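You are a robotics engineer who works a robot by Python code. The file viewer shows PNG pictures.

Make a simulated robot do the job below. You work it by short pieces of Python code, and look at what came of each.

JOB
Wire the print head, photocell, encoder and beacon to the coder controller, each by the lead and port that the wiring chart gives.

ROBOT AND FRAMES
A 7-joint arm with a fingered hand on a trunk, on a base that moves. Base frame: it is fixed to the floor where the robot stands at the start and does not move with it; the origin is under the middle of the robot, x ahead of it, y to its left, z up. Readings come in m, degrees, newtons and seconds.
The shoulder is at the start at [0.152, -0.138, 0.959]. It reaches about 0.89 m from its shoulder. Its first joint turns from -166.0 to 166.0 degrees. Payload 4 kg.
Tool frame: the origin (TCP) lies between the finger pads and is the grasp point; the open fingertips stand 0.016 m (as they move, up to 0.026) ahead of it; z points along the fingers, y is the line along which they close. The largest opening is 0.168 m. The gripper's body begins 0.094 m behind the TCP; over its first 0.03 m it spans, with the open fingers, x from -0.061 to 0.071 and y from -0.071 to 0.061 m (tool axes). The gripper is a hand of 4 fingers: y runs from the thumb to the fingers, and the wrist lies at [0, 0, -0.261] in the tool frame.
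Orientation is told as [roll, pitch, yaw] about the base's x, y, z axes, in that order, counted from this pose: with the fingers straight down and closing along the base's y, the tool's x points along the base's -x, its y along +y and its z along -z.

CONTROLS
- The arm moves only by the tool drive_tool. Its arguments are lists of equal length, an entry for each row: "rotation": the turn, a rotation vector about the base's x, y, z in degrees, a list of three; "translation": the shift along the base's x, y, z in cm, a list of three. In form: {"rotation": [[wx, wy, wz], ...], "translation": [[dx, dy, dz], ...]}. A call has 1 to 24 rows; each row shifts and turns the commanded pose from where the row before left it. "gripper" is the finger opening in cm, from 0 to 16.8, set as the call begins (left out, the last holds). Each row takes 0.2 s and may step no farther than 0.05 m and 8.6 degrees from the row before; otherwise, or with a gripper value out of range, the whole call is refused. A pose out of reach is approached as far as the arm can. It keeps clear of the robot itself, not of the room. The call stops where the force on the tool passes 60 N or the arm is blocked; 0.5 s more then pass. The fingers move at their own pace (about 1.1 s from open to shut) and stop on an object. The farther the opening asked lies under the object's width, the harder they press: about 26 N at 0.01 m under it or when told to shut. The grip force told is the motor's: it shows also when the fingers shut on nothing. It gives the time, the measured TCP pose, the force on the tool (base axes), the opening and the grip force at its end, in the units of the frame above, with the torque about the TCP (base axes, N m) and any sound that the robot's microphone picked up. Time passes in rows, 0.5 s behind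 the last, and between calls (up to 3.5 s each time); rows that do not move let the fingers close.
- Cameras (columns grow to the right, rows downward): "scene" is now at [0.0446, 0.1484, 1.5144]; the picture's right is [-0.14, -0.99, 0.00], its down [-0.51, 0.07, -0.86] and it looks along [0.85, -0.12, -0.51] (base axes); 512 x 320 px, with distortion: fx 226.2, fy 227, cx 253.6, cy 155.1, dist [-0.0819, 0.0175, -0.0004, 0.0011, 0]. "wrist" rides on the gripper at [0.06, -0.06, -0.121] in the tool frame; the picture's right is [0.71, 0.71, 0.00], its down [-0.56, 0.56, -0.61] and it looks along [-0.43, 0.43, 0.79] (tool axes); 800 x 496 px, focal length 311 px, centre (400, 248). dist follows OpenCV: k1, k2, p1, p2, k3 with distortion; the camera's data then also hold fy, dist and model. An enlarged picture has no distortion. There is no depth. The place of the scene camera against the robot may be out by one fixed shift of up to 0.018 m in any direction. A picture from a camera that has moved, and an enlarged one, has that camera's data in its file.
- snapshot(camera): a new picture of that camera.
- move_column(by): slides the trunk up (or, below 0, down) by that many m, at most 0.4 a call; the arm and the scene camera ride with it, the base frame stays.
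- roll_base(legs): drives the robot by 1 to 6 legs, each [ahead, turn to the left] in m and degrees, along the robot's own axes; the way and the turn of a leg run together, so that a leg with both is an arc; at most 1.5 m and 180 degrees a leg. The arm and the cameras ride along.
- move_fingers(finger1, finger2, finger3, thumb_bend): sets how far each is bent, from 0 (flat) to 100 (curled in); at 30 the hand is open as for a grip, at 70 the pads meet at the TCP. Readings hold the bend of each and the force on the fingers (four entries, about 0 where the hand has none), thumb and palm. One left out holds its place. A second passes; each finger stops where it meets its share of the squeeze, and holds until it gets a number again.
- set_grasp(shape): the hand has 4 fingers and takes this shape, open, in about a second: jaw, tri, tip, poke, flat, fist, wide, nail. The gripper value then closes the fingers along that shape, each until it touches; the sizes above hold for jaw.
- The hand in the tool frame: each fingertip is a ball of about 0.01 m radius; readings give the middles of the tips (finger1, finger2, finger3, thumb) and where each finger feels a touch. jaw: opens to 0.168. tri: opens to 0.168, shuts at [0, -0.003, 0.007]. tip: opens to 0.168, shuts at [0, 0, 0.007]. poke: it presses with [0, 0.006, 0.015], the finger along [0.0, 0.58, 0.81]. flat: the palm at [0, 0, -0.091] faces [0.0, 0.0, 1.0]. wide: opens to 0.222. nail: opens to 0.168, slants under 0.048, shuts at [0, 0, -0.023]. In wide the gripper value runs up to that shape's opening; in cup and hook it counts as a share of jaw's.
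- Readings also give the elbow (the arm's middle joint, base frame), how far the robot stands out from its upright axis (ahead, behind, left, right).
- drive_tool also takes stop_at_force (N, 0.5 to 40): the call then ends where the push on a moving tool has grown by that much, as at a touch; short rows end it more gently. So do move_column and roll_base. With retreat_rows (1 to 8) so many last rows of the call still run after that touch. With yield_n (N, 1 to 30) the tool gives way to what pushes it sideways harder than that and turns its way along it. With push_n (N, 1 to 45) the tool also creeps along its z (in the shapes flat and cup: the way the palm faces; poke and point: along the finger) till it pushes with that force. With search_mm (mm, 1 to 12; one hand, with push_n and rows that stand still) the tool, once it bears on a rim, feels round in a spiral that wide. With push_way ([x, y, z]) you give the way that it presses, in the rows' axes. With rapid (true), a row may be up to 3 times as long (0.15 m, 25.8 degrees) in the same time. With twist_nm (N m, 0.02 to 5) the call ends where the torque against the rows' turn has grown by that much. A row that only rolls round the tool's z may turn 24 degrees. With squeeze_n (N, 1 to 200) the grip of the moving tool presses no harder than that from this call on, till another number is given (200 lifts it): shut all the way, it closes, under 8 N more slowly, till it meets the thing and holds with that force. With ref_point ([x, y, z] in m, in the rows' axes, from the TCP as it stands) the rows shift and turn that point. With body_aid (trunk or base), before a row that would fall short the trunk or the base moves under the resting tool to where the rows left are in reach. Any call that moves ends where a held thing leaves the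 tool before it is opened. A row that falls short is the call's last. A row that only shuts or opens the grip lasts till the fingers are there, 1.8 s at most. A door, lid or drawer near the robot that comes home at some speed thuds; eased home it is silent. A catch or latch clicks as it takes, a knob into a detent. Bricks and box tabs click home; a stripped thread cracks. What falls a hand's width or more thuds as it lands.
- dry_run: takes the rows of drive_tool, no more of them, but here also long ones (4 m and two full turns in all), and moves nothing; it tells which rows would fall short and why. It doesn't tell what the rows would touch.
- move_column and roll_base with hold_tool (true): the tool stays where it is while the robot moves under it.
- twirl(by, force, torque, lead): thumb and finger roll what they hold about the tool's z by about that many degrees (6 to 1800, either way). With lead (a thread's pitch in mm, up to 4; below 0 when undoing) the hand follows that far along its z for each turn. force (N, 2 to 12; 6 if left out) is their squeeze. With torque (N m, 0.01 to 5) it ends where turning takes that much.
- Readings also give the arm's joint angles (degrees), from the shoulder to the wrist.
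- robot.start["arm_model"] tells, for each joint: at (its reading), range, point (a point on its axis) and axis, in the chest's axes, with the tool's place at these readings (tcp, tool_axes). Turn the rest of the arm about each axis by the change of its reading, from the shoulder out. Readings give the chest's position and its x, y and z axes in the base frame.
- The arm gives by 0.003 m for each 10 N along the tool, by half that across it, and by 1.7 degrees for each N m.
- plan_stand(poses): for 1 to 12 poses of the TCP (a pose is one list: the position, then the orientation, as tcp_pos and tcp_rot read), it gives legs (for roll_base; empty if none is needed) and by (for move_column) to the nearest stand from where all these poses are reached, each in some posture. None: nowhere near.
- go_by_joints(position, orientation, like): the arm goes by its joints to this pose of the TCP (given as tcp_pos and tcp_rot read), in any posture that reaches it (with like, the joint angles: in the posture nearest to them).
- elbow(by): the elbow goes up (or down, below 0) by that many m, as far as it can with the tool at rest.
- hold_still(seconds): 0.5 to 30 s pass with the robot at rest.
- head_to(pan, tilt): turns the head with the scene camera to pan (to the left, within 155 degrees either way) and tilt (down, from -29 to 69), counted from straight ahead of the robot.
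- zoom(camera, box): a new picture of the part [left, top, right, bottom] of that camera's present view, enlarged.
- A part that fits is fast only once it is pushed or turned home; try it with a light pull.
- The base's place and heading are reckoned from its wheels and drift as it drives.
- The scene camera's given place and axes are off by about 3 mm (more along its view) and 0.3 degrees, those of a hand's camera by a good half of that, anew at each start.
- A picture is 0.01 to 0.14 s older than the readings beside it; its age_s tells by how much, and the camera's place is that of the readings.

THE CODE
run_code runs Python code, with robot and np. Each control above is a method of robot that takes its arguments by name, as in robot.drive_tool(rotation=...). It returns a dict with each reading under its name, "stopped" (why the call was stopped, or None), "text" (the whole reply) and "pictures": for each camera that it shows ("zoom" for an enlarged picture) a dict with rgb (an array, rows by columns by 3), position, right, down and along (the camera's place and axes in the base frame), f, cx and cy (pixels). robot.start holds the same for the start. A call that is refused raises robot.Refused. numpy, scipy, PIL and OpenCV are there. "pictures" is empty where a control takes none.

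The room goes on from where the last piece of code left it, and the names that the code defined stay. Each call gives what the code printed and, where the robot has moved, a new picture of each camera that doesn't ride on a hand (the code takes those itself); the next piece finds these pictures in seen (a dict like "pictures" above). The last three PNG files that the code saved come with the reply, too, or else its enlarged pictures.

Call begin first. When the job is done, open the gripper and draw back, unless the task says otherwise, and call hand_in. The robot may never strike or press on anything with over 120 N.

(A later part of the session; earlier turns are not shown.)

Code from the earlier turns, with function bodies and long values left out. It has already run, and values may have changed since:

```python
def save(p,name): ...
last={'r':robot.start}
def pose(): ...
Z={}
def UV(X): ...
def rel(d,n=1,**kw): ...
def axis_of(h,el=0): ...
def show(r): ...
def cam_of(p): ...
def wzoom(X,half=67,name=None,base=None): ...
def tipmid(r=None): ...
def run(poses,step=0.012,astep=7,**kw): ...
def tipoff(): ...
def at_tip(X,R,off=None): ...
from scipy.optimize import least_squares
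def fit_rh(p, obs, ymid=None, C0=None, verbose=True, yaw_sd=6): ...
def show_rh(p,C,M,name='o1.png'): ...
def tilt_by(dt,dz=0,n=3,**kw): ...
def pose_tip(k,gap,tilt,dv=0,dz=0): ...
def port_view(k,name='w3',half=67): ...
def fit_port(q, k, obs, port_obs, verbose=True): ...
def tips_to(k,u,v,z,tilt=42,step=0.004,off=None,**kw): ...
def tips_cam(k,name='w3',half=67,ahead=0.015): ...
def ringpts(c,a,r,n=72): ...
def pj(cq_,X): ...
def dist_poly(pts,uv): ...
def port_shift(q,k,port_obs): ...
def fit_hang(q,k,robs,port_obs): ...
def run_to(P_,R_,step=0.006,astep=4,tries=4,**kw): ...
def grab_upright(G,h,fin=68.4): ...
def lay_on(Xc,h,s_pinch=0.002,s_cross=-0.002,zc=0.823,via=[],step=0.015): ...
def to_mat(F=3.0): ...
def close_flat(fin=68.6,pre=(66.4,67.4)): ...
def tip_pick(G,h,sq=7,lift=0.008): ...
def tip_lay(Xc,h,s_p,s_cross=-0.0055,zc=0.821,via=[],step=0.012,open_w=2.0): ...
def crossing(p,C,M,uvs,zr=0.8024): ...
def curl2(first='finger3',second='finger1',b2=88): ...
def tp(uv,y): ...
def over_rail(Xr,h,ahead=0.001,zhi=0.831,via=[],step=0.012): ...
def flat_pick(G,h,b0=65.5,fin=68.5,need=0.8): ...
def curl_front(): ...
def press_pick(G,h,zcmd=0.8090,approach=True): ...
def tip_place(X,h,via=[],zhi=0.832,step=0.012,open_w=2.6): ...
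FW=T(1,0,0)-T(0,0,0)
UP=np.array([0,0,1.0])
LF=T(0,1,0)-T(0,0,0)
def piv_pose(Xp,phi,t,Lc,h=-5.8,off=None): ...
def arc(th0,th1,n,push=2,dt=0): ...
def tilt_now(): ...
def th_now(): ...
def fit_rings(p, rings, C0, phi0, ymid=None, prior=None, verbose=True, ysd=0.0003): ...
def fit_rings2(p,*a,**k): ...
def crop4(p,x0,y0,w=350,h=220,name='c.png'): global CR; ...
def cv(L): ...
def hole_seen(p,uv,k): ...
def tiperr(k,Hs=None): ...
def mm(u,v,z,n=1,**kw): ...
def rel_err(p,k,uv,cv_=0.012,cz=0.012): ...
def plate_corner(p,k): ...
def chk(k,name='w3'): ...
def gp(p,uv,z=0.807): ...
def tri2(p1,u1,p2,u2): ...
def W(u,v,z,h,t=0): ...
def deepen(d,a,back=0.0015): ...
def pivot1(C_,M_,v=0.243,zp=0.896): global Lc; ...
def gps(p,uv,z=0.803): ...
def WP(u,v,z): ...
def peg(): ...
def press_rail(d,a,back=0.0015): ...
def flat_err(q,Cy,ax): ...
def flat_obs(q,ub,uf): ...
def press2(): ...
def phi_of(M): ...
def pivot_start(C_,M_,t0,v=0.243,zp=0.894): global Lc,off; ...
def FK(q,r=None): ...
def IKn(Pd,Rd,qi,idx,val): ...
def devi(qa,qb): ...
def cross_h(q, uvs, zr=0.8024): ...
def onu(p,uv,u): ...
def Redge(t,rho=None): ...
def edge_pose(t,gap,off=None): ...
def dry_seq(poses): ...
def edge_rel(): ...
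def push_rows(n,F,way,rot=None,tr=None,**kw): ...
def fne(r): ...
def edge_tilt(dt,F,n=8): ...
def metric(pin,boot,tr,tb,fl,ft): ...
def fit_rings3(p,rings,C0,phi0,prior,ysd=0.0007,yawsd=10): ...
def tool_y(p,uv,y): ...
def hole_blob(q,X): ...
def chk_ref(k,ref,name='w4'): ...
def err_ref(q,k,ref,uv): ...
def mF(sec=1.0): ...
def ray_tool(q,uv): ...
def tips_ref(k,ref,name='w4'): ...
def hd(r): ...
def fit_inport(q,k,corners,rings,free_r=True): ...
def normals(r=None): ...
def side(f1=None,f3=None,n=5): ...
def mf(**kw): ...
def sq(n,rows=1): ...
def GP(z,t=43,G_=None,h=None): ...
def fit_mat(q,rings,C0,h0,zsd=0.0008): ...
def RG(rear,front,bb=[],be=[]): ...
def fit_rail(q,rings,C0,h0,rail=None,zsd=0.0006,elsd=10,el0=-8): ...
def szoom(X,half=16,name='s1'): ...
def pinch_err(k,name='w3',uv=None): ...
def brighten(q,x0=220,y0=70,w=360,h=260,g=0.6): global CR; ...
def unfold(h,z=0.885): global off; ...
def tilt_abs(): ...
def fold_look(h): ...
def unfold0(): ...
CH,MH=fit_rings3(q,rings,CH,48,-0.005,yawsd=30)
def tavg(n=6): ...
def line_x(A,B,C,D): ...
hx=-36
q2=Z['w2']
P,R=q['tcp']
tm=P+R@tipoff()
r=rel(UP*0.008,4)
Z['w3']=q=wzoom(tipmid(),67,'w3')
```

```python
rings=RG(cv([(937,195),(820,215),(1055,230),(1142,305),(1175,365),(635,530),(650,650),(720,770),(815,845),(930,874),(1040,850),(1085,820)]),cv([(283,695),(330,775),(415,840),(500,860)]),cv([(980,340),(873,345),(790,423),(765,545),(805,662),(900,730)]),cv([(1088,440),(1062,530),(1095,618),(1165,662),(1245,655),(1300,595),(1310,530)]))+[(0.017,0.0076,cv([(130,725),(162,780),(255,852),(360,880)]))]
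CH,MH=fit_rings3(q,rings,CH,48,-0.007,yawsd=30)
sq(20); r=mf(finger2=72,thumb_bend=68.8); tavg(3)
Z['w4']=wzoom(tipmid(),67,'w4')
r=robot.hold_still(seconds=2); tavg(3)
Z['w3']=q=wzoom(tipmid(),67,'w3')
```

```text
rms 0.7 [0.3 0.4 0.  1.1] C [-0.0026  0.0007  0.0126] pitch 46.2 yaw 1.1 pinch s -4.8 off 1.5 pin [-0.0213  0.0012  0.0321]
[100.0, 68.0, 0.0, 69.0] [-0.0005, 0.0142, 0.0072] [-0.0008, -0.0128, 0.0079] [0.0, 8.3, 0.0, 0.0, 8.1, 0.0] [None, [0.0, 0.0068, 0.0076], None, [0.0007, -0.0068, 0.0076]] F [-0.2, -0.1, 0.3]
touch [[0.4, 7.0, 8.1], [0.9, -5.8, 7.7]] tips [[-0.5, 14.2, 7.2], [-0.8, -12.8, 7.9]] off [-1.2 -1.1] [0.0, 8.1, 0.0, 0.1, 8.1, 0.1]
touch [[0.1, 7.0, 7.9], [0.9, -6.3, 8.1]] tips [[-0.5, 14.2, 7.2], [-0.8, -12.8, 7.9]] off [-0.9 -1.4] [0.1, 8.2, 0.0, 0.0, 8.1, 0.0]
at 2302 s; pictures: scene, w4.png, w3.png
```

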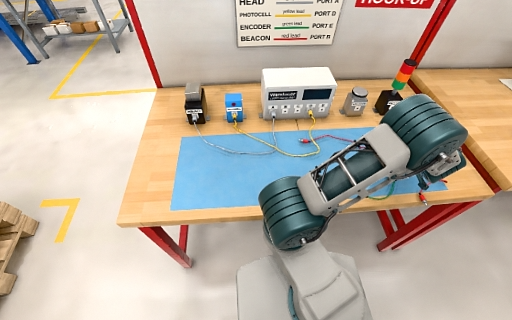

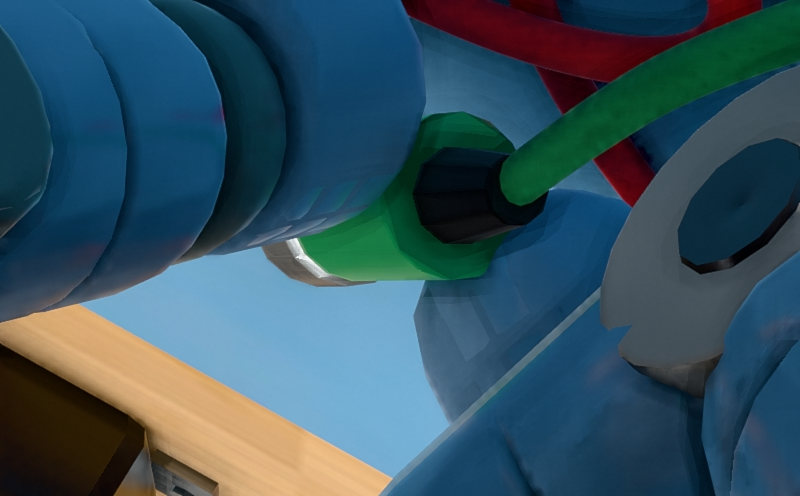

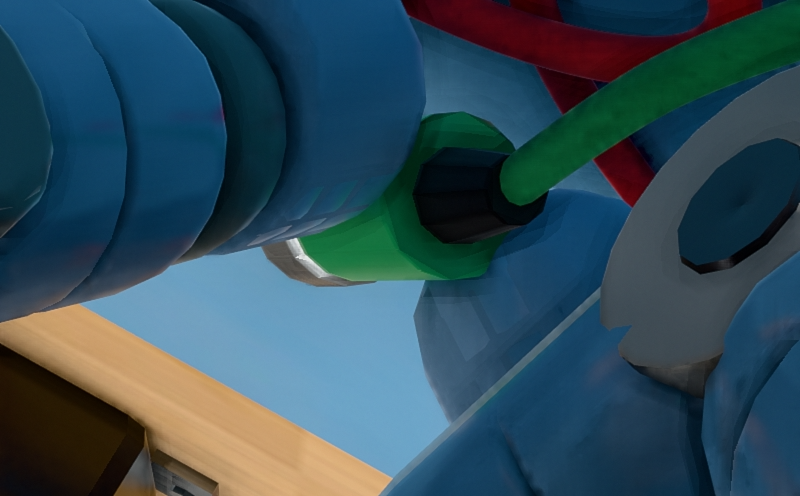

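```python
off=tipoff(); u0=UV(tipmid()); TILT=phi_of(MH)
path=[W(u0[0],u0[1],0.842,-34,43),W(-0.16,-0.29,0.855,-15,46),pose_tip('N',0.06,TILT),pose_tip('N',0.012,TILT)]
dry_seq(path)
r=run(path,step=0.012,astep=4); show(r); last['r']=r=robot.hold_still(seconds=0.5); print(r['joint angles'],r['tcp_rot'],UV(pose()[0]),UV(path[-1][0]))
Z['w3']=q=wzoom(tipmid(),67,'w3'); brighten(q,g=0.85)
```

```text
every row is in reach
fingertips at the last pose, as now bent (base frame): [[0.817, -0.411, 0.91], [0.846, -0.4, 0.851], [0.915, -0.422, 0.959], [0.843, -0.427, 0.851]]
 b 67.0 69.0 tips [0.0142, 0.0072] [-0.0128, 0.0079] ff 8.3 8.1 touch [[0.0004, 0.0081, 0.0085], [0.0011, -0.0056, 0.0081]] F [0.1, 0.0, -0.7] z 0.8559
[-14.5, 75.2, 51.5, 77.6, -40.0, 17.5, -124.3] [0.0, -46.1, -6.9] [-0.04930262 -0.25922104  0.8561    ] [-0.04914133 -0.25979326  0.85713813]
at 2308 s; pictures: scene, w3.png, c.png
```

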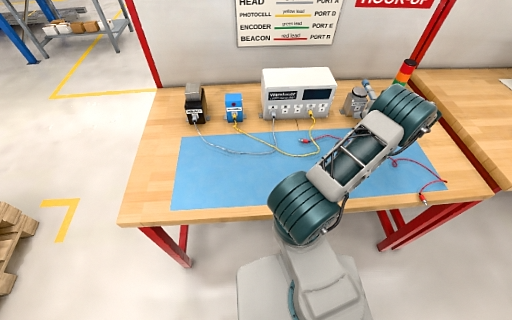

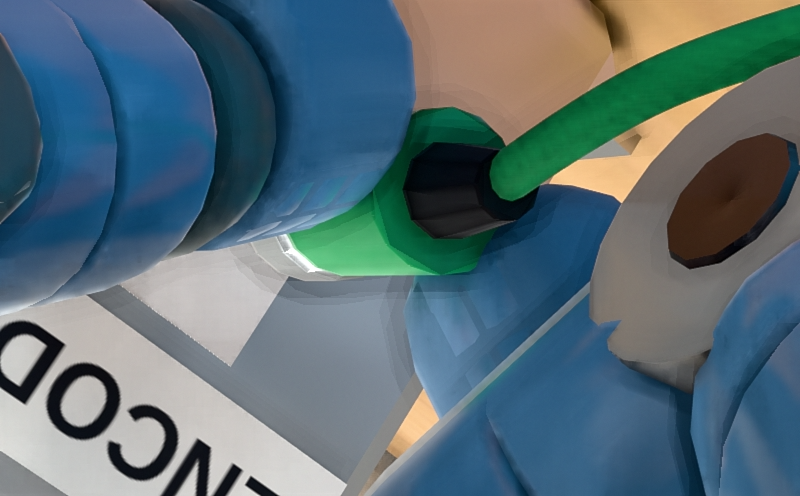

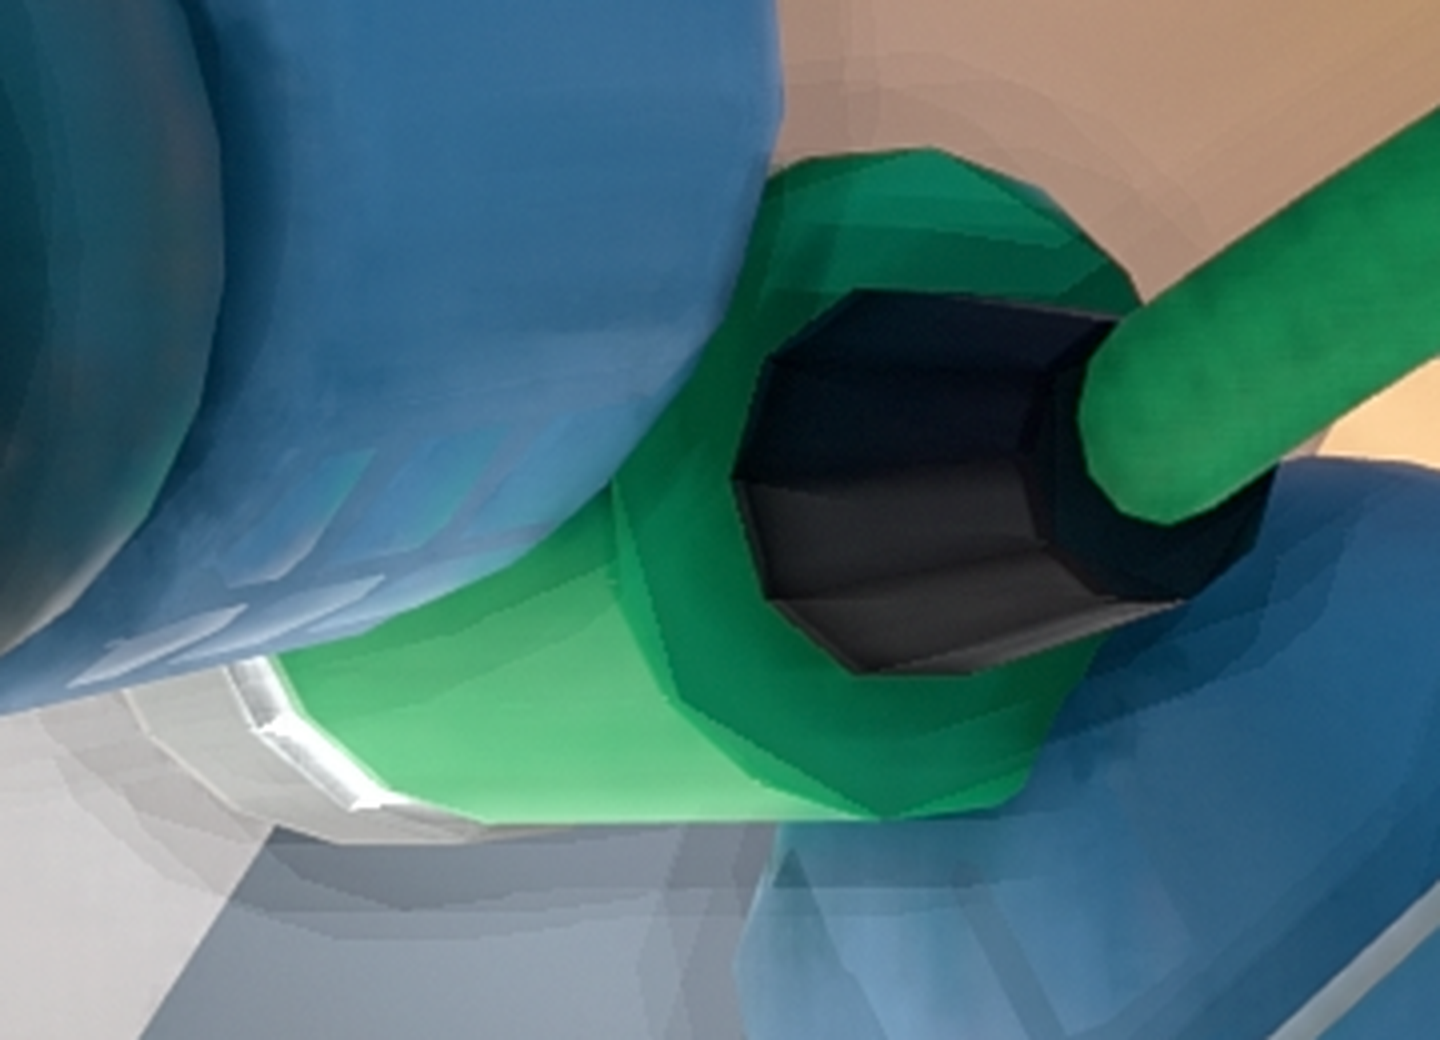

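```python
rings=RG(cv([(930,147),(815,158),(1040,188),(1122,268),(610,480),(612,590),(672,700),(760,785),(880,822),(1000,805)]),cv([(270,657),(308,725),(388,795),(490,823)]),cv([(855,290),(768,358),(732,477),(765,597),(855,675),(972,673)]),cv([(1045,375),(1018,460),(1040,545),(1105,597),(1190,600),(1255,545),(1277,465)]))+[(0.017,0.0076,cv([(150,735),(235,812),(335,843)]))]
CH,MH=fit_rings3(q,rings,CH,46,-0.006,yawsd=30)
def axis_now(q):
    a=q['tcp'][1]@MH[:,0]; print('axis yaw %.1f pitch %.1f'%(np.degrees(np.arctan2(a@LF,a@FW)),np.degrees(np.arcsin(a[2]))))
e=rel_err(q,'N',(231,366)); axis_now(q)
r=mm(-e[0]-3.5,-e[1],-e[2],4); last['r']=robot.hold_still(seconds=0.5); e=chk('N')
s=robot.zoom(camera='scene',box=[340,97,372,117]); S1=s['pictures']['zoom']; S1['scene']=True; save(S1,'s1.png')
```

```text
rms 0.7 [0.3 0.5 0.1 0.7] C [-0.0023  0.0012  0.0123] pitch 46.5 yaw 3.0 pinch s -4.6 off 2.1 pin [-0.0209  0.0026  0.0318]
hole shift [-0.   0.6 -0.5] pin err [-13.4   1.7  -1.1]
axis yaw 1.7 pitch -0.3
F uvz [-0.2  0.7  0.5] gf 8.2 ff [0.0, 8.3, 0.0, 0.0, 8.1, 0.1] None []
hole shift [-0.  -0.1  0.9] pin err [-3.5 -0.9  0.6]
at 2310 s; pictures: scene, w3.png, s1.png
```

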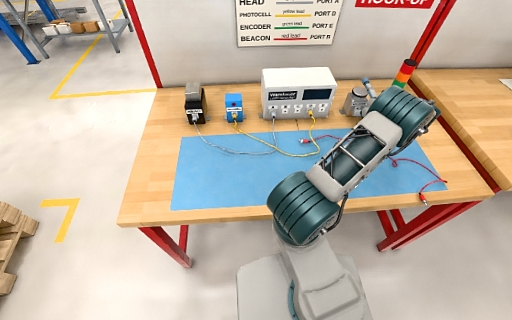

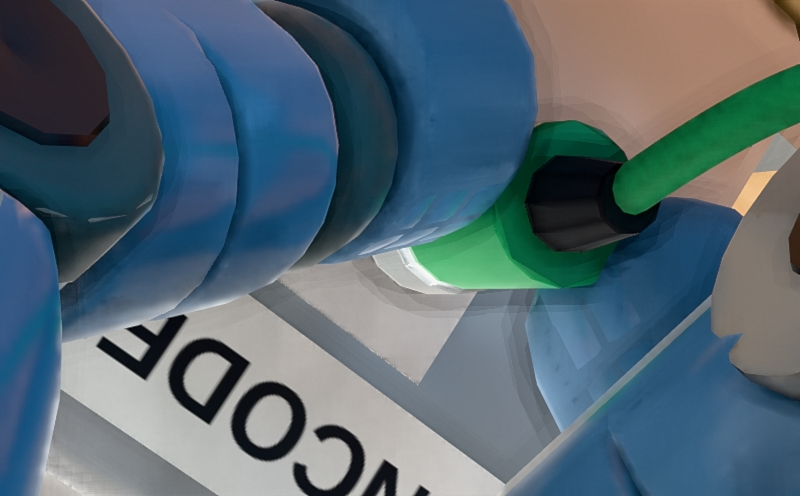

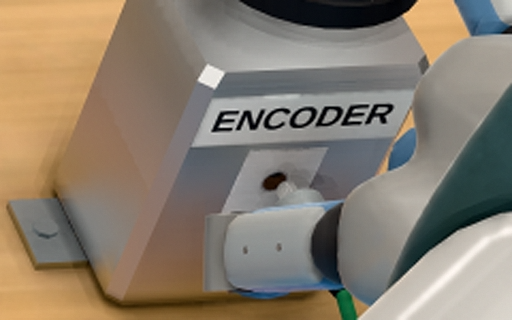

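```python
r=mm(0.5,1.3,-0.5,2); e=chk('N')
r=mm(7,0,0,12,stop_at_force=4); show(r)
e=chk('N'); pinch_err('N')
s=robot.zoom(camera='scene',box=[340,97,372,117]); S1=s['pictures']['zoom']; S1['scene']=True; save(S1,'s1.png')
```

```text
F uvz [ 0.   0.  -0.6] gf 8.5 ff [0.0, 8.2, 0.0, 0.1, 8.1, 0.0] None []
hole shift [-0.  -0.4  0. ] pin err [-2.8  0.7  0.3]
F uvz [-3.3 -0.   0.1] gf 8.5 ff [0.0, 8.7, 0.0, 0.1, 8.4, 0.0] None []
 b 67.0 69.0 tips [0.0142, 0.0072] [-0.0127, 0.0073] ff 8.7 8.4 touch [[0.0, 0.0083, 0.008], [0.0005, -0.0056, 0.0072]] F [-3.3, 0.3, 0.1] z 0.8574
hole shift [-0.   1.4 -0.8] pin err [0.7 0.4 1.1]
corner [370. 388.] touch [-31.4  -0.2   2.8] tips [-31.4  -0.8   3.3]
at 2313 s; pictures: scene, w3.png, s1.png
```

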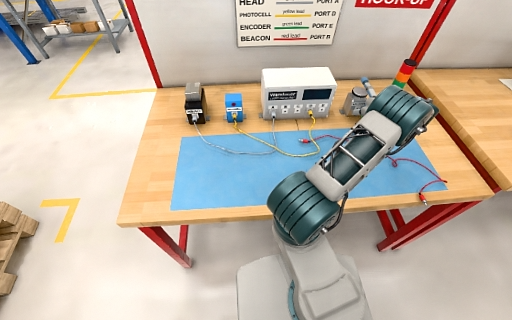

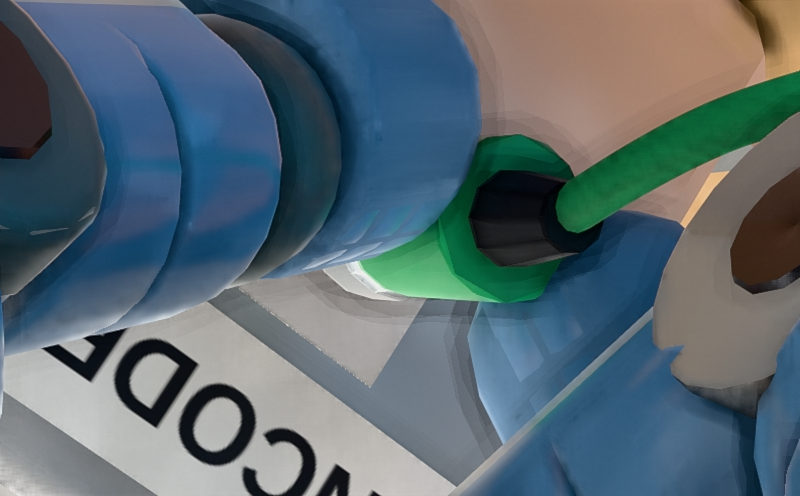

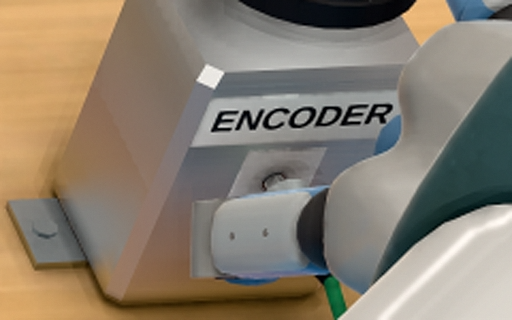

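```python
r=mm(0.5,0.3,-1.2,2); show(r); pinch_err('N')
r=mm(2.0,0,0,5); show(r); pinch_err('N','w4')
r=mm(1.5,0,0,4); show(r); pinch_err('N')
```

```text
F uvz [-3.9  1.  -0.3] gf 8.6 ff [0.0, 9.3, 0.0, 0.0, 8.3, 0.0] None []
 b 67.0 69.0 tips [0.0142, 0.0072] [-0.0127, 0.0073] ff 9.3 8.3 touch [[0.0002, 0.0072, 0.0079], [0.001, -0.0057, 0.0074]] F [-3.8, 1.4, -0.3] z 0.8575
corner [356. 389.] touch [-29.1  -0.3   0.9] tips [-28.8  -0.3   1.7]
F uvz [-4.7  0.4  0.5] gf 6.2 ff [0.0, 6.3, 0.0, 0.0, 6.1, 0.0] None []
 b 70.0 69.0 tips [0.0111, 0.0067] [-0.0167, 0.0092] ff 6.3 6.1 touch [[-0.0005, 0.0041, 0.0084], [0.0006, -0.0097, 0.0094]] F [-4.6, 0.9, 0.5] z 0.8569
corner [353. 394.] touch [-26.6  -4.4   0.9] tips [-27.3  -4.4   1.5]
F uvz [-7.4  1.4 -0.2] gf 8.9 ff [0.0, 10.3, 0.1, 0.0, 8.0, 0.0] None []
 b 69.0 69.0 tips [0.0116, 0.0066] [-0.0148, 0.0078] ff 10.3 8.0 touch [[0.0005, 0.0064, 0.0087], [0.0015, -0.0083, 0.0083]] F [-7.2, 2.1, -0.2] z 0.8576
corner [349. 383.] touch [-26.5  -2.9   0.7] tips [-26.7  -3.5   2.5]
at 2316 s; pictures: scene, w4.png, w3.png
```

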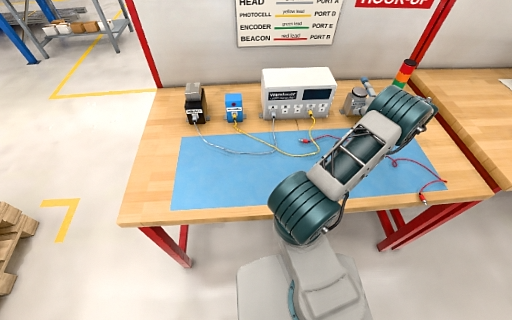

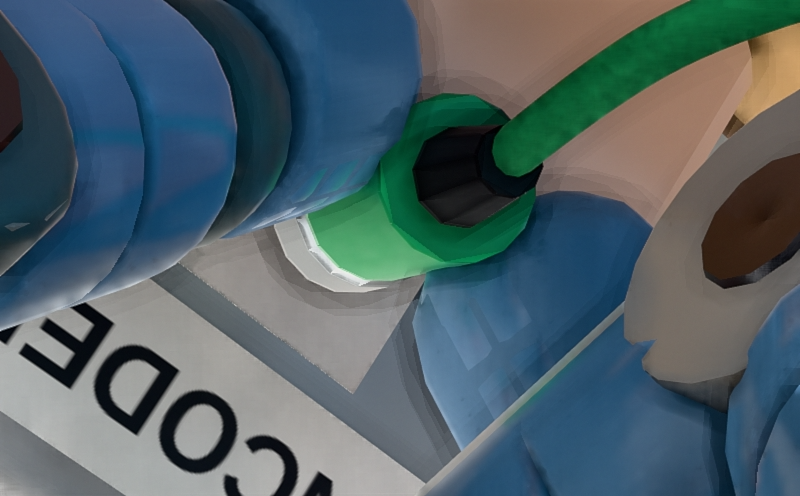

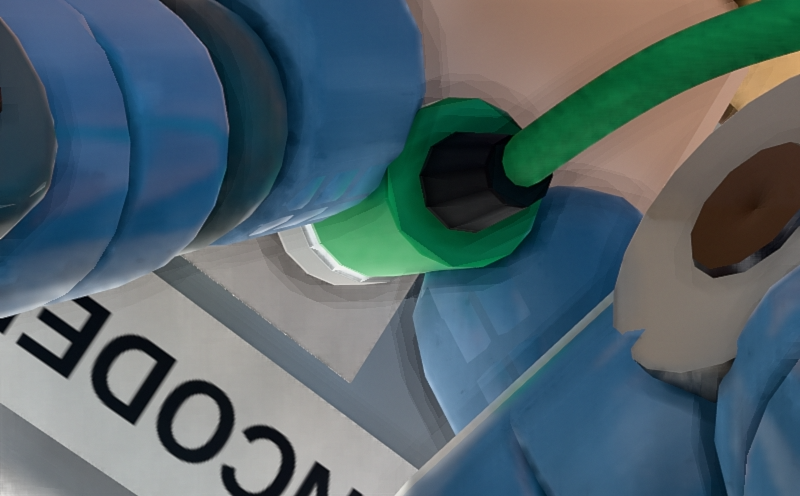

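```python
r=mm(0.3,1.6,-0.4,3); show(r); pinch_err('N')
s=robot.zoom(camera='scene',box=[340,97,372,117]); S1=s['pictures']['zoom']; S1['scene']=True; save(S1,'s1.png')
```

```text
F uvz [-6.   0.2 -0.2] gf 9.1 ff [0.0, 9.4, 0.0, 0.0, 8.6, 0.1] None []
 b 69.0 69.0 tips [0.0116, 0.0066] [-0.0148, 0.0078] ff 9.4 8.6 touch [[0.0005, 0.006, 0.0078], [0.0007, -0.0069, 0.0076]] F [-6.0, 0.8, -0.2] z 0.8581
corner [356. 389.] touch [-27.5  -1.8   2. ] tips [-27.3  -3.    2.9]
at 2317 s; pictures: scene, w3.png, s1.png
```

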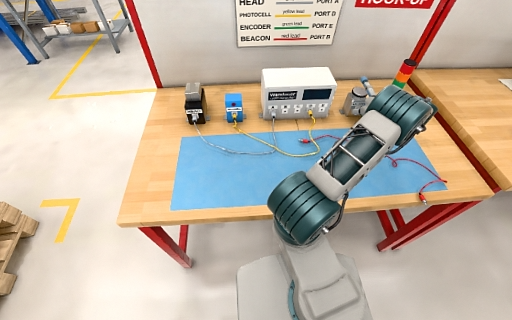

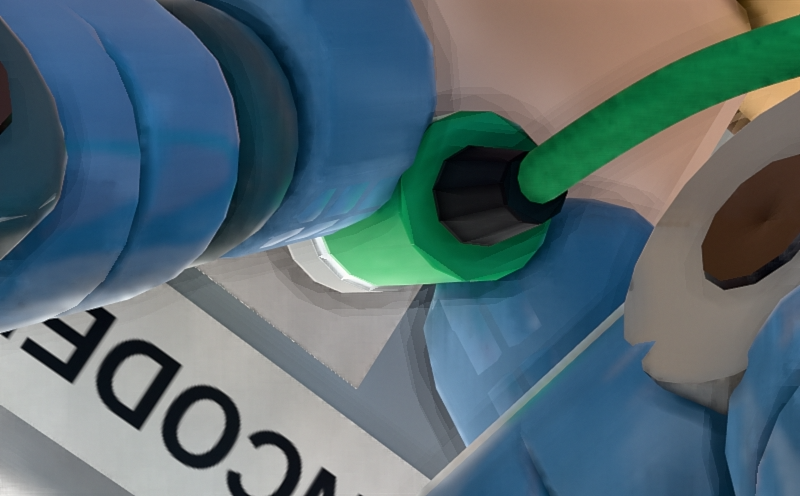

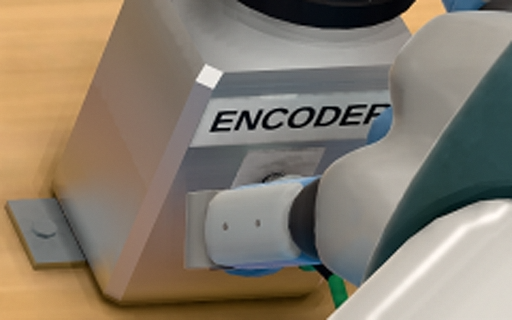

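```python
def fit_in1(q,k,corner,rings,H=None):
    c=cam_of(q); H=hole_seen(q,corner,k)-LF*0.012-UP*0.012 if H is None else H
    tt=np.linspace(0,2*np.pi,73)
    def mk(x):
        a=FW+LF*np.tan(np.radians(x[1]))+UP*np.tan(np.radians(x[2])); a/=np.linalg.norm(a)
        return H+a*(x[0]*1e-3-0.027),a
    def res(x):
        C,a=mk(x); b=np.cross(UP,a); b/=np.linalg.norm(b); cc=np.cross(a,b); out=[]
        for s,rad,uvs in rings:
            uv=pj(c,C+a*s+rad*(np.outer(np.cos(tt),b)+np.outer(np.sin(tt),cc)))
            for g in uvs:
                g=np.array(g,float); A,B=uv[:-1],uv[1:]; t=np.clip(((g-A)*(B-A)).sum(1)/((B-A)**2).sum(1),0,1)
                out.append(np.linalg.norm(A+(B-A)*t[:,None]-g,axis=1).min())
        return np.array(out)
    o=least_squares(res,[3,0,0]); C,a=mk(o.x); P,R=q['tcp']; d=P+R@tipoff()-C; b=np.cross(UP,a)
    print('depth %.1f yaw %.1f pitch %.1f rms %.1f'%(*o.x,np.sqrt(np.mean(o.fun**2))),'tips s %.1f lat %.1f up %.1f'%(d@a*1e3,d@b*1e3,d@np.cross(a,b)*1e3)); return o.x
q=Z['w3']
rings=RG([(455,112),(490,111),(518,125),(538,148),(431,125),(401,180),(402,214),(416,249),(441,275),(470,282),(497,279),(526,264),(546,236)],[(324,238),(334,256),(353,275),(378,285)],[(468,146),(445,160),(434,188),(440,220),(462,241),(489,246)],[(510,160),(501,185),(508,211),(530,225),(555,216),(567,196)])+[(0.017,0.0076,[(288,245),(295,262),(315,282),(342,292)])]
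fit_in1(q,'N',(357,388),rings)
```

```text
depth 2.7 yaw 4.2 pitch -1.5 rms 1.2 tips s -3.2 lat -1.0 up 2.3
at 2317 s; pictures: none, as the robot has not moved
```

```python
r=mm(0.8,1.3,-0.6,3,squeeze_n=28); show(r); pinch_err('N')
r=mm(2,0,0,5); show(r); pinch_err('N')
```

```text
F uvz [-5.7  0.1  1. ] gf 8.7 ff [0.0, 9.3, 0.0, 0.0, 8.9, 0.1] None []
 b 68.0 67.0 tips [0.0139, 0.0072] [-0.0129, 0.0066] ff 9.3 8.9 touch [[-0.0006, 0.0071, 0.0068], [0.0009, -0.0071, 0.0068]] F [-5.7, 0.7, 1.0] z 0.8569
corner [349. 383.] touch [-25.6   1.4   1.4] tips [-25.4   1.9   1.5]
F uvz [-3.7 -0.2 -0.1] gf 9.8 ff [0.0, 10.4, 0.0, 0.0, 9.7, 0.0] None []
 b 68.0 68.0 tips [0.0139, 0.0072] [-0.0123, 0.0061] ff 10.4 9.7 touch [[0.0012, 0.0071, 0.0084], [0.0008, -0.0063, 0.0082]] F [-3.7, 0.2, -0.1] z 0.8562
corner [355. 378.] touch [-21.1   2.1  -0.1] tips [-21.3   2.5   2. ]
at 2319 s; pictures: scene, w3.png
```

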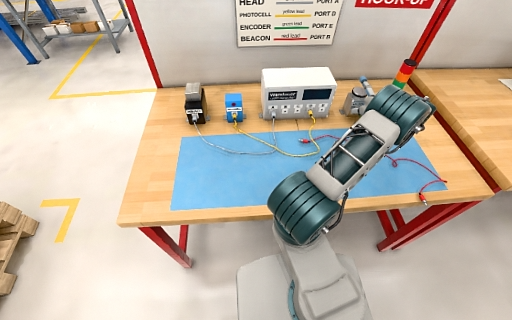

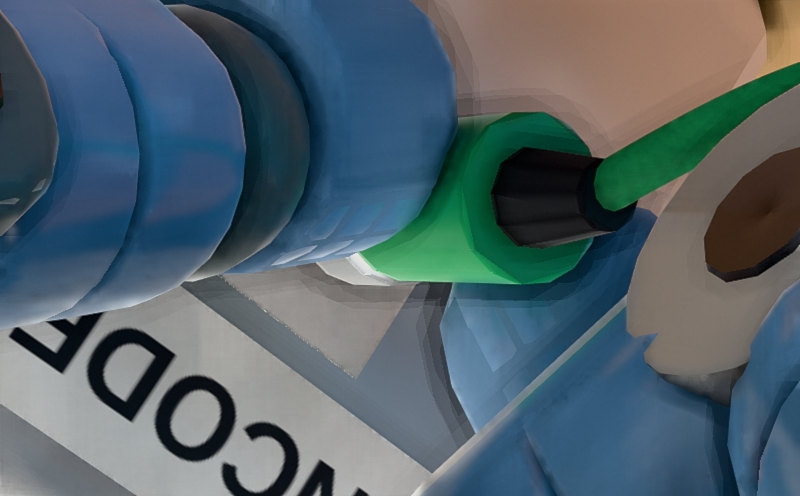

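```python
q=Z['w3']
rings=RG([(510,113),(543,112),(570,127),(588,149),(480,132),(464,168),(461,205),(471,242),(490,268),(517,284),(550,282),(575,266),(590,245)],[(359,253),(374,270),(395,281)],[(524,148),(502,162),(491,195),(497,225),(515,246)],[(588,158),(578,180),(581,212),(598,230),(620,229),(636,210)])+[(0.017,0.0076,[(315,262),(327,275),(352,285)])]
fit_in1(q,'N',(356,378),rings)
```

```text
depth 3.8 yaw -4.1 pitch 1.5 rms 2.2 tips s 1.8 lat 0.9 up 2.7
at 2319 s; pictures: none, as the robot has not moved
```

```python
r=mm(1.5,-1.2,-0.3,3); show(r); pinch_err('N')
r=mm(3,0,0,6,stop_at_force=10); show(r); normals(); pinch_err('N')
```

```text
F uvz [-5.4  0.9  0.5] gf 10.7 ff [0.1, 11.1, 0.0, 0.0, 9.7, 0.0] None []
 b 67.0 68.0 tips [0.0149, 0.009] [-0.0123, 0.0061] ff 11.1 9.7 touch [[0.0007, 0.0084, 0.0077], [0.0011, -0.0052, 0.0076]] F [-5.3, 1.4, 0.5] z 0.8555
corner [352. 391.] touch [-20.6   2.6  -0. ] tips [-20.    2.3   0.7]
F uvz [-8.2  0.6  2.3] gf 10.6 ff [0.1, 11.3, 0.0, 0.0, 10.0, 0.1] None []
 b 67.0 68.0 tips [0.0149, 0.009] [-0.0108, 0.0058] ff 11.3 10.0 touch [[0.0009, 0.0094, 0.0085], [0.0011, -0.0051, 0.0075]] F [-8.1, 1.4, 2.3] z 0.8561
 f 1 contact from tip centre uvz [-0.8 -5.5 -0. ]
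 f 3 contact from tip centre uvz [ 0.2  5.7 -2.3]
corner [358. 391.] touch [-21.2   1.6  -0.5] tips [-20.9   1.5   0.7]
at 2322 s; pictures: scene, w3.png
```

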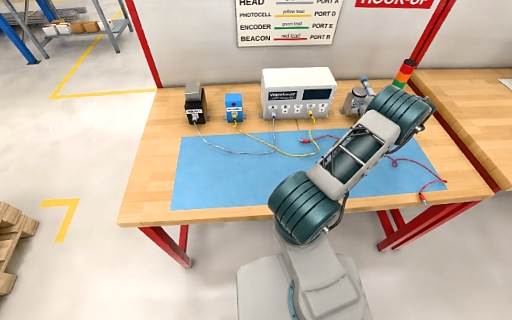

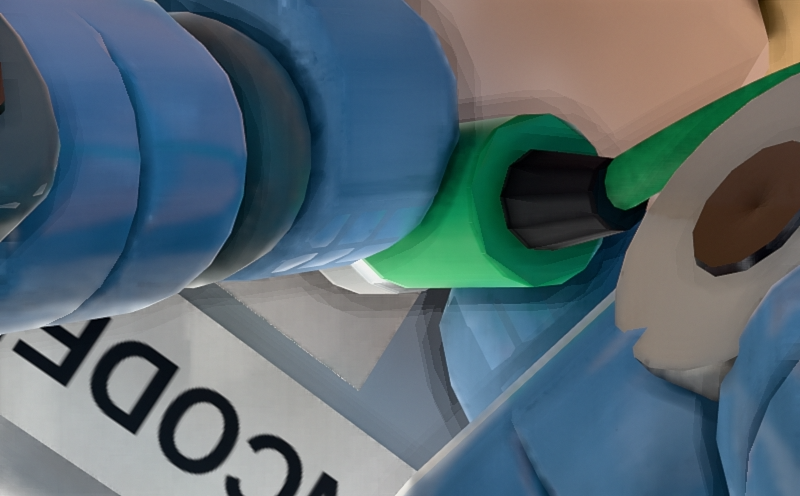

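```python
r=mm(0.7,-1.3,0.7,4); show(r); pinch_err('N','w4')
if 'heard' not in r['text']:
    r=mm(2,0,0,5,stop_at_force=10); show(r); normals(); pinch_err('N')
```

```text
F uvz [-9.3  1.6  0.9] gf 10.7 ff [0.0, 11.0, 0.0, 0.0, 10.3, 0.1] None []
 b 66.0 68.0 tips [0.0165, 0.0079] [-0.0095, 0.0046] ff 11.0 10.3 touch [[0.0004, 0.0095, 0.0074], [0.0014, -0.0046, 0.0073]] F [-9.1, 2.5, 0.9] z 0.8571
corner [350. 391.] touch [-21.    1.3   0.6] tips [-21.2   2.3   1.9]
F uvz [-10.   -0.3   0.1] gf 10.8 ff [0.0, 10.6, 0.0, 0.0, 10.9, 0.0] None []
 b 66.0 68.0 tips [0.0165, 0.0079] [-0.0095, 0.0046] ff 10.6 10.9 touch [[0.0013, 0.0094, 0.0077], [0.0008, -0.0051, 0.0069]] F [-10.0, 0.7, 0.1] z 0.8568
 f 1 contact from tip centre uvz [-1.2 -7.1 -0.7]
 f 3 contact from tip centre uvz [ 1.3  4.4 -2. ]
corner [357. 382.] touch [-19.1   1.3   1.8] tips [-19.2   2.6   3.1]
at 2324 s; pictures: scene, w4.png, w3.png
```

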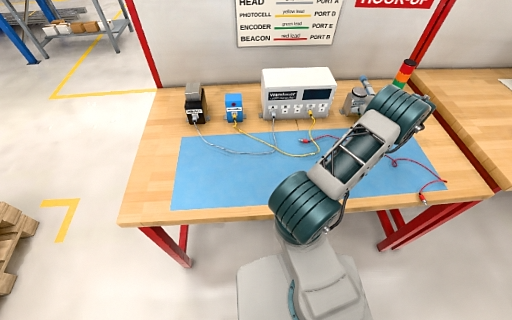

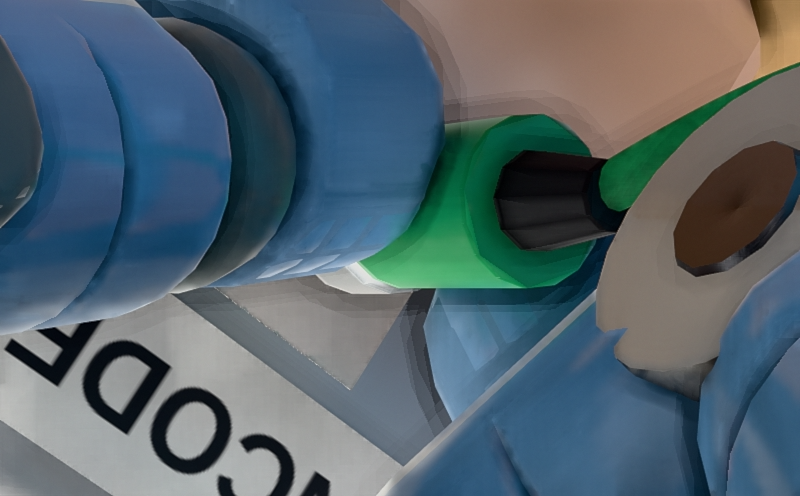

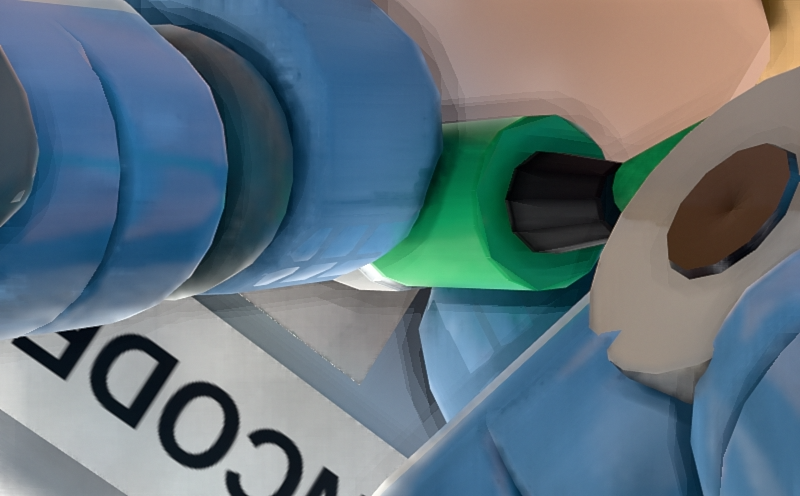

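```python
for i in range(3):
    r=mm(0.5,-1.0,0,4); show(r); pinch_err('N')
    if 'heard' in r['text'] or tipoff()[1]<0.0: break
```

```text
F uvz [-9.6  1.4  0.9] gf 10.9 ff [0.0, 11.5, 0.0, 0.0, 10.4, 0.0] None []
 b 66.0 68.0 tips [0.0165, 0.0079] [-0.0084, 0.0058] ff 11.5 10.4 touch [[-0.0003, 0.0103, 0.0085], [0.0016, -0.0037, 0.0059]] F [-9.4, 2.3, 0.9] z 0.8586
corner [352. 396.] touch [-17.5   1.9   1.9] tips [-17.5   2.6   2.4]
F uvz [-8.4  2.1  0.7] gf 10.8 ff [0.0, 11.5, 0.0, 0.0, 10.2, 0.0] None []
 b 66.0 68.0 tips [0.0165, 0.0079] [-0.0084, 0.0058] ff 11.5 10.2 touch [[0.0002, 0.0096, 0.0091], [0.0011, -0.0032, 0.0064]] F [-8.2, 2.9, 0.7] z 0.8586
corner [352. 396.] touch [-17.1   1.8   1.6] tips [-17.5   2.7   2.4]
F uvz [-12.1   3.6   1. ] gf 11.3 ff [0.0, 13.6, 0.0, 0.0, 9.4, 0.0] None []
 b 66.0 69.0 tips [0.0172, 0.009] [-0.0094, 0.0042] ff 13.6 9.4 touch [[-0.0003, 0.0113, 0.0095], [0.0005, -0.0012, 0.006]] F [-11.7, 4.8, 1.0] z 0.857
corner [353. 392.] touch [-16.6   2.7   2. ] tips [-17.3   1.6   2.9]
at 2327 s; pictures: scene, w3.png
```

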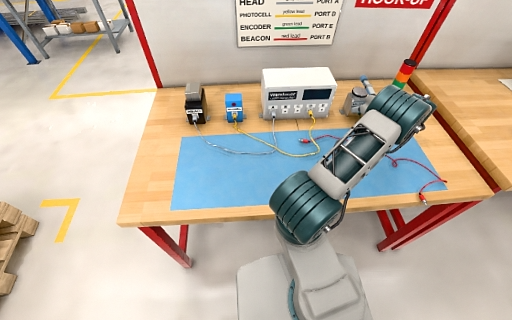

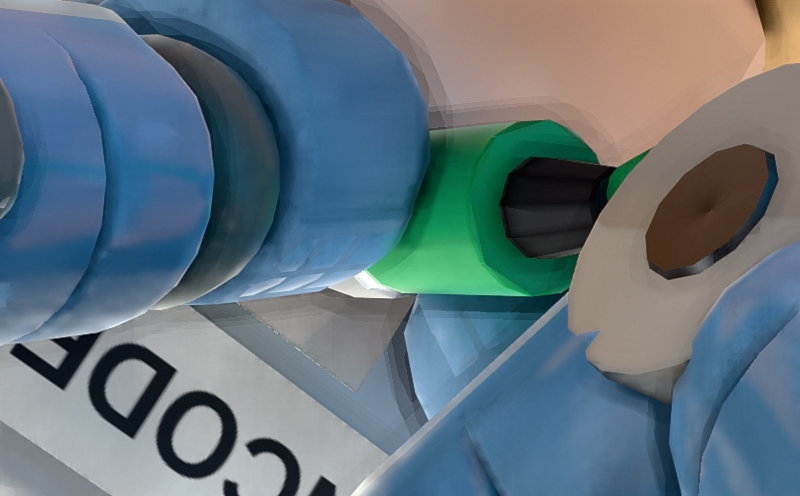

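```python
r=mm(-3,0.3,-0.3,5); show(r); pinch_err('N')
```

```text
F uvz [-6.3  2.3  2.3] gf 10.8 ff [0.0, 12.1, 0.0, 0.0, 9.2, 0.1] None []
 b 66.0 69.0 tips [0.0172, 0.009] [-0.0094, 0.0042] ff 12.1 9.2 touch [[0.0005, 0.0101, 0.0091], [0.0007, -0.003, 0.0059]] F [-6.0, 2.9, 2.3] z 0.8565
corner [354. 394.] touch [-16.9   1.1   1.3] tips [-17.1   1.5   2.3]
at 2328 s; pictures: scene, w3.png
```

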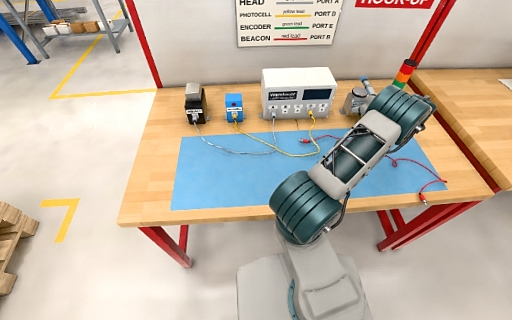

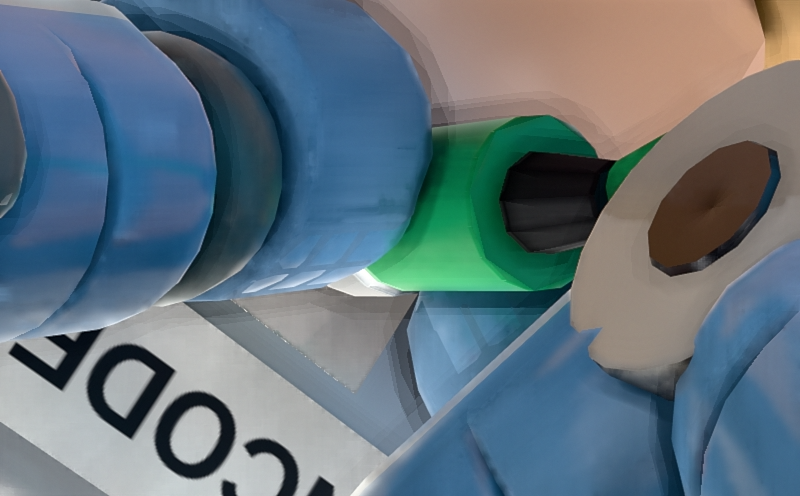

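```python
q=Z['w3']
rings=RG([(518,118),(548,115),(576,129),(594,151),(490,140),(474,175),(471,213),(481,249),(500,275),(528,290),(556,288)],[(367,270),(383,283),(402,291)],[(532,152),(510,167),(500,200),(506,231),(525,251)])+[(0.017,0.0076,[(327,286),(340,292),(362,296)])]
fit_in1(q,'N',(355,393),rings)
s=robot.zoom(camera='scene',box=[335,92,383,122]); S1=s['pictures']['zoom']; S1['scene']=True; save(S1,'s1.png')
```

```text
depth 4.4 yaw -3.3 pitch 2.9 rms 1.8 tips s 5.6 lat 0.4 up 3.3
at 2328 s; pictures: s1.png
```

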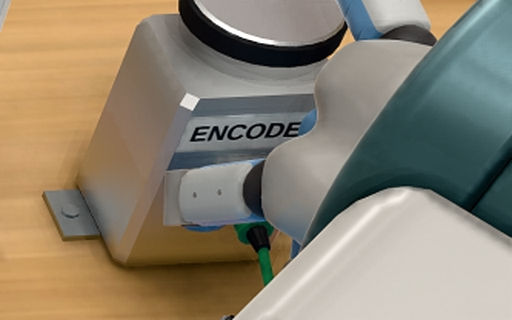

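```python
r=mm(0,1.0,0.6,2); show(r)
r=mf(finger2=62,thumb_bend=63)
last['r']=robot.hold_still(seconds=1.0); hd(last['r'])
pinch_err('N')
```

```text
F uvz [-3.5 -1.   1.5] gf 9.5 ff [0.1, 9.1, 0.0, 0.1, 10.1, 0.0] None []
 b 66.0 68.0 tips [0.0172, 0.009] [-0.0088, 0.0053] ff 9.1 10.1 touch [[0.0003, 0.0104, 0.0089], [0.0015, -0.0023, 0.0056]] F [-3.6, -0.6, 1.5] z 0.8582
[100.0, 62.0, 0.0, 62.0] [0.0003, 0.0261, 0.0069] [-0.0003, -0.0246, 0.0058] [0.0, 0.0, 0.1, 0.1, 0.1, 0.0] None F [-0.1, 0.1, 0.4]
corner [340. 392.] touch [-15.9   0.4   1.4] tips [-15.9   0.4   1.4]
at 2330 s; pictures: scene, w3.png
```

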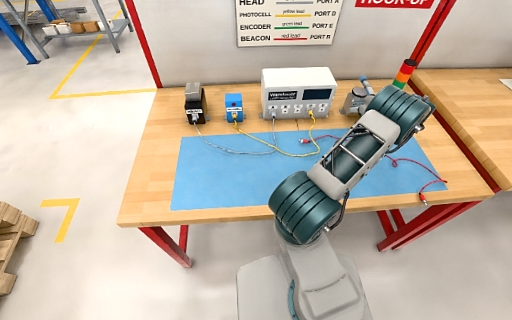

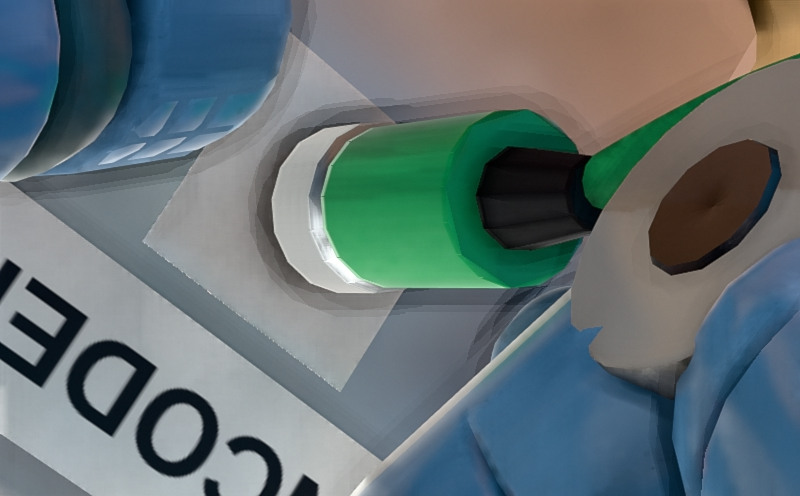

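```python
q=Z['w3']
rings=RG([(497,111),(528,109),(555,124),(575,148),(470,127),(450,158),(444,197),(452,236),(474,268),(503,287),(538,287),(565,268)],[(373,126),(349,141),(330,166),(323,200),(328,236),(344,266),(366,284)],[(510,146),(486,162),(476,195),(484,228),(504,248)],[(580,158),(568,180),(569,212),(585,231)])+[(0.017,0.0076,[(325,128),(297,143),(278,172),(271,205),(276,240),(291,268),(313,287),(338,294)])]
x=fit_in1(q,'N',(341,391),rings)
def behind(x,e,back=7.3,upb=1.5):
    L=37-x[0]+back
    tgt=np.array([-L,-L*np.tan(np.radians(x[1])),-L*np.tan(np.radians(x[2]))+upb]); print('target',tgt.round(1)); return tgt
tg=behind(x,None); d=tg-np.array([-15.9,0.4,1.4])
r=mm(*d,6); r=mf(finger2=66,thumb_bend=66); pinch_err('N')
```

```text
depth 3.7 yaw -1.8 pitch 1.4 rms 2.1 tips s 7.5 lat -0.2 up 1.9
target [-40.6   1.3   0.5]
F uvz [-0.5  0.9  0.8] gf 0.0 ff [0.0, 0.1, 0.1, 0.0, 0.0, 0.0] None []
[100.0, 66.0, 0.0, 66.0] [-0.0001, 0.0181, 0.0068] [0.0006, -0.0184, 0.0072] [0.1, 0.0, 0.0, 0.1, 0.1, 0.0] None F [-0.1, 0.3, -0.2]
corner [364. 368.] touch [-40.2  -0.6  -0.4] tips [-40.2  -0.6  -0.4]
at 2333 s; pictures: scene, w3.png
```

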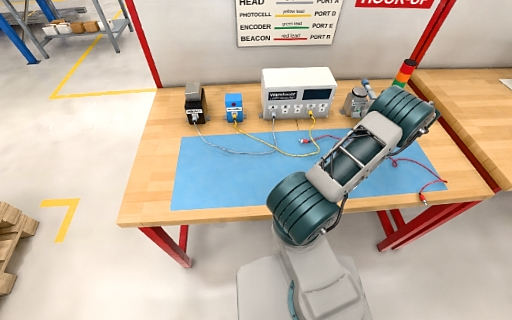

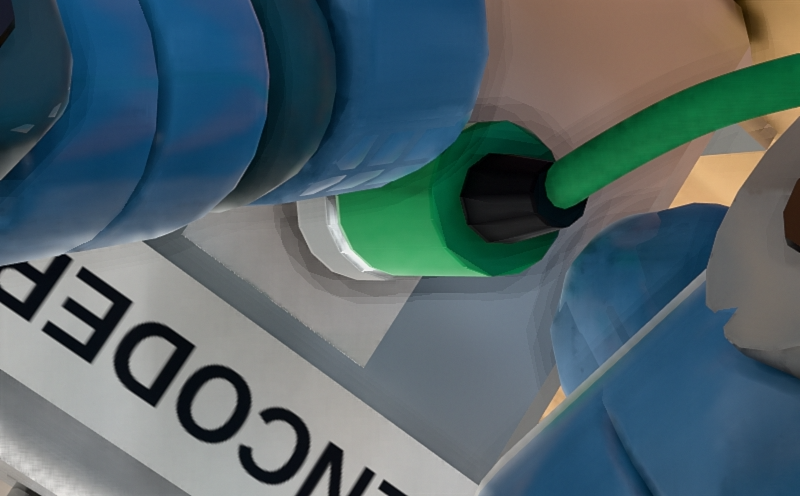

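```python
r=mm(0.7,1.5,0.7,2,squeeze_n=18)
r=mf(finger2=70.5,thumb_bend=70.3); normals(); pinch_err('N')
```

```text
F uvz [-0.   0.2  0.1] gf 0.1 ff [0.0, 0.0, 0.0, 0.0, 0.0, 0.0] None []
[100.0, 69.0, 0.0, 70.0] [0.0003, 0.0109, 0.008] [-0.0004, -0.0108, 0.0068] [0.1, 4.6, 0.1, 0.0, 4.0, 0.0] [None, [-0.0013, 0.0029, 0.0109], None, [-0.0003, -0.0027, 0.0104]] F [-1.5, 0.1, -0.5]
 f 1 contact from tip centre uvz [ 3.  -8.1 -0.9]
 f 3 contact from tip centre uvz [ 2.7  8.  -2.6]
corner [373. 374.] touch [-36.7   1.3  -2. ] tips [-39.6   1.3  -0.3]
at 2335 s; pictures: scene, w3.png
```

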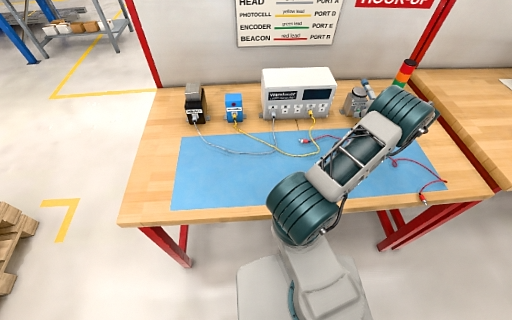

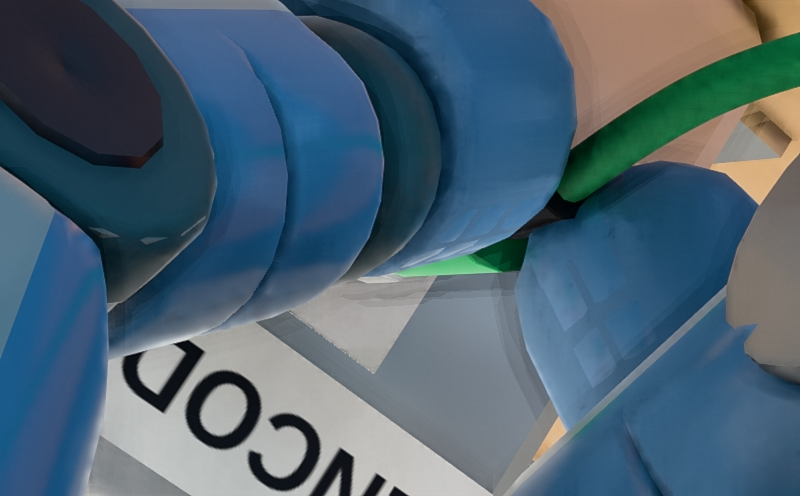

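```python
r=mf(finger2=67,thumb_bend=67)
r=mm(0.5,0,-2.3,2)
r=mf(finger2=70.5,thumb_bend=70.3); normals(); pinch_err('N')
```

```text
[100.0, 67.0, 0.0, 67.0] [0.0009, 0.0147, 0.0086] [-0.0001, -0.0167, 0.0071] [0.0, 0.1, 0.0, 0.0, 0.1, 0.0] None F [-0.2, 1.0, -0.3]
F uvz [ 0.6  0.3 -0.2] gf 0.0 ff [0.0, 0.1, 0.0, 0.0, 0.0, 0.0] None []
[100.0, 69.0, 0.0, 69.0] [0.0005, 0.0108, 0.0074] [0.0, -0.0101, 0.0059] [0.0, 5.0, 0.1, 0.0, 4.5, 0.0] [None, [-0.0007, 0.0039, 0.0095], None, [0.0007, -0.0028, 0.0074]] F [1.0, 0.2, -0.3]
 f 1 contact from tip centre uvz [ 2.2 -6.9 -0.6]
 f 3 contact from tip centre uvz [ 0.7  7.3 -1.5]
corner [358. 370.] touch [-38.3   2.   -2.4] tips [-39.8   1.8  -1.3]
at 2337 s; pictures: scene, w3.png
```

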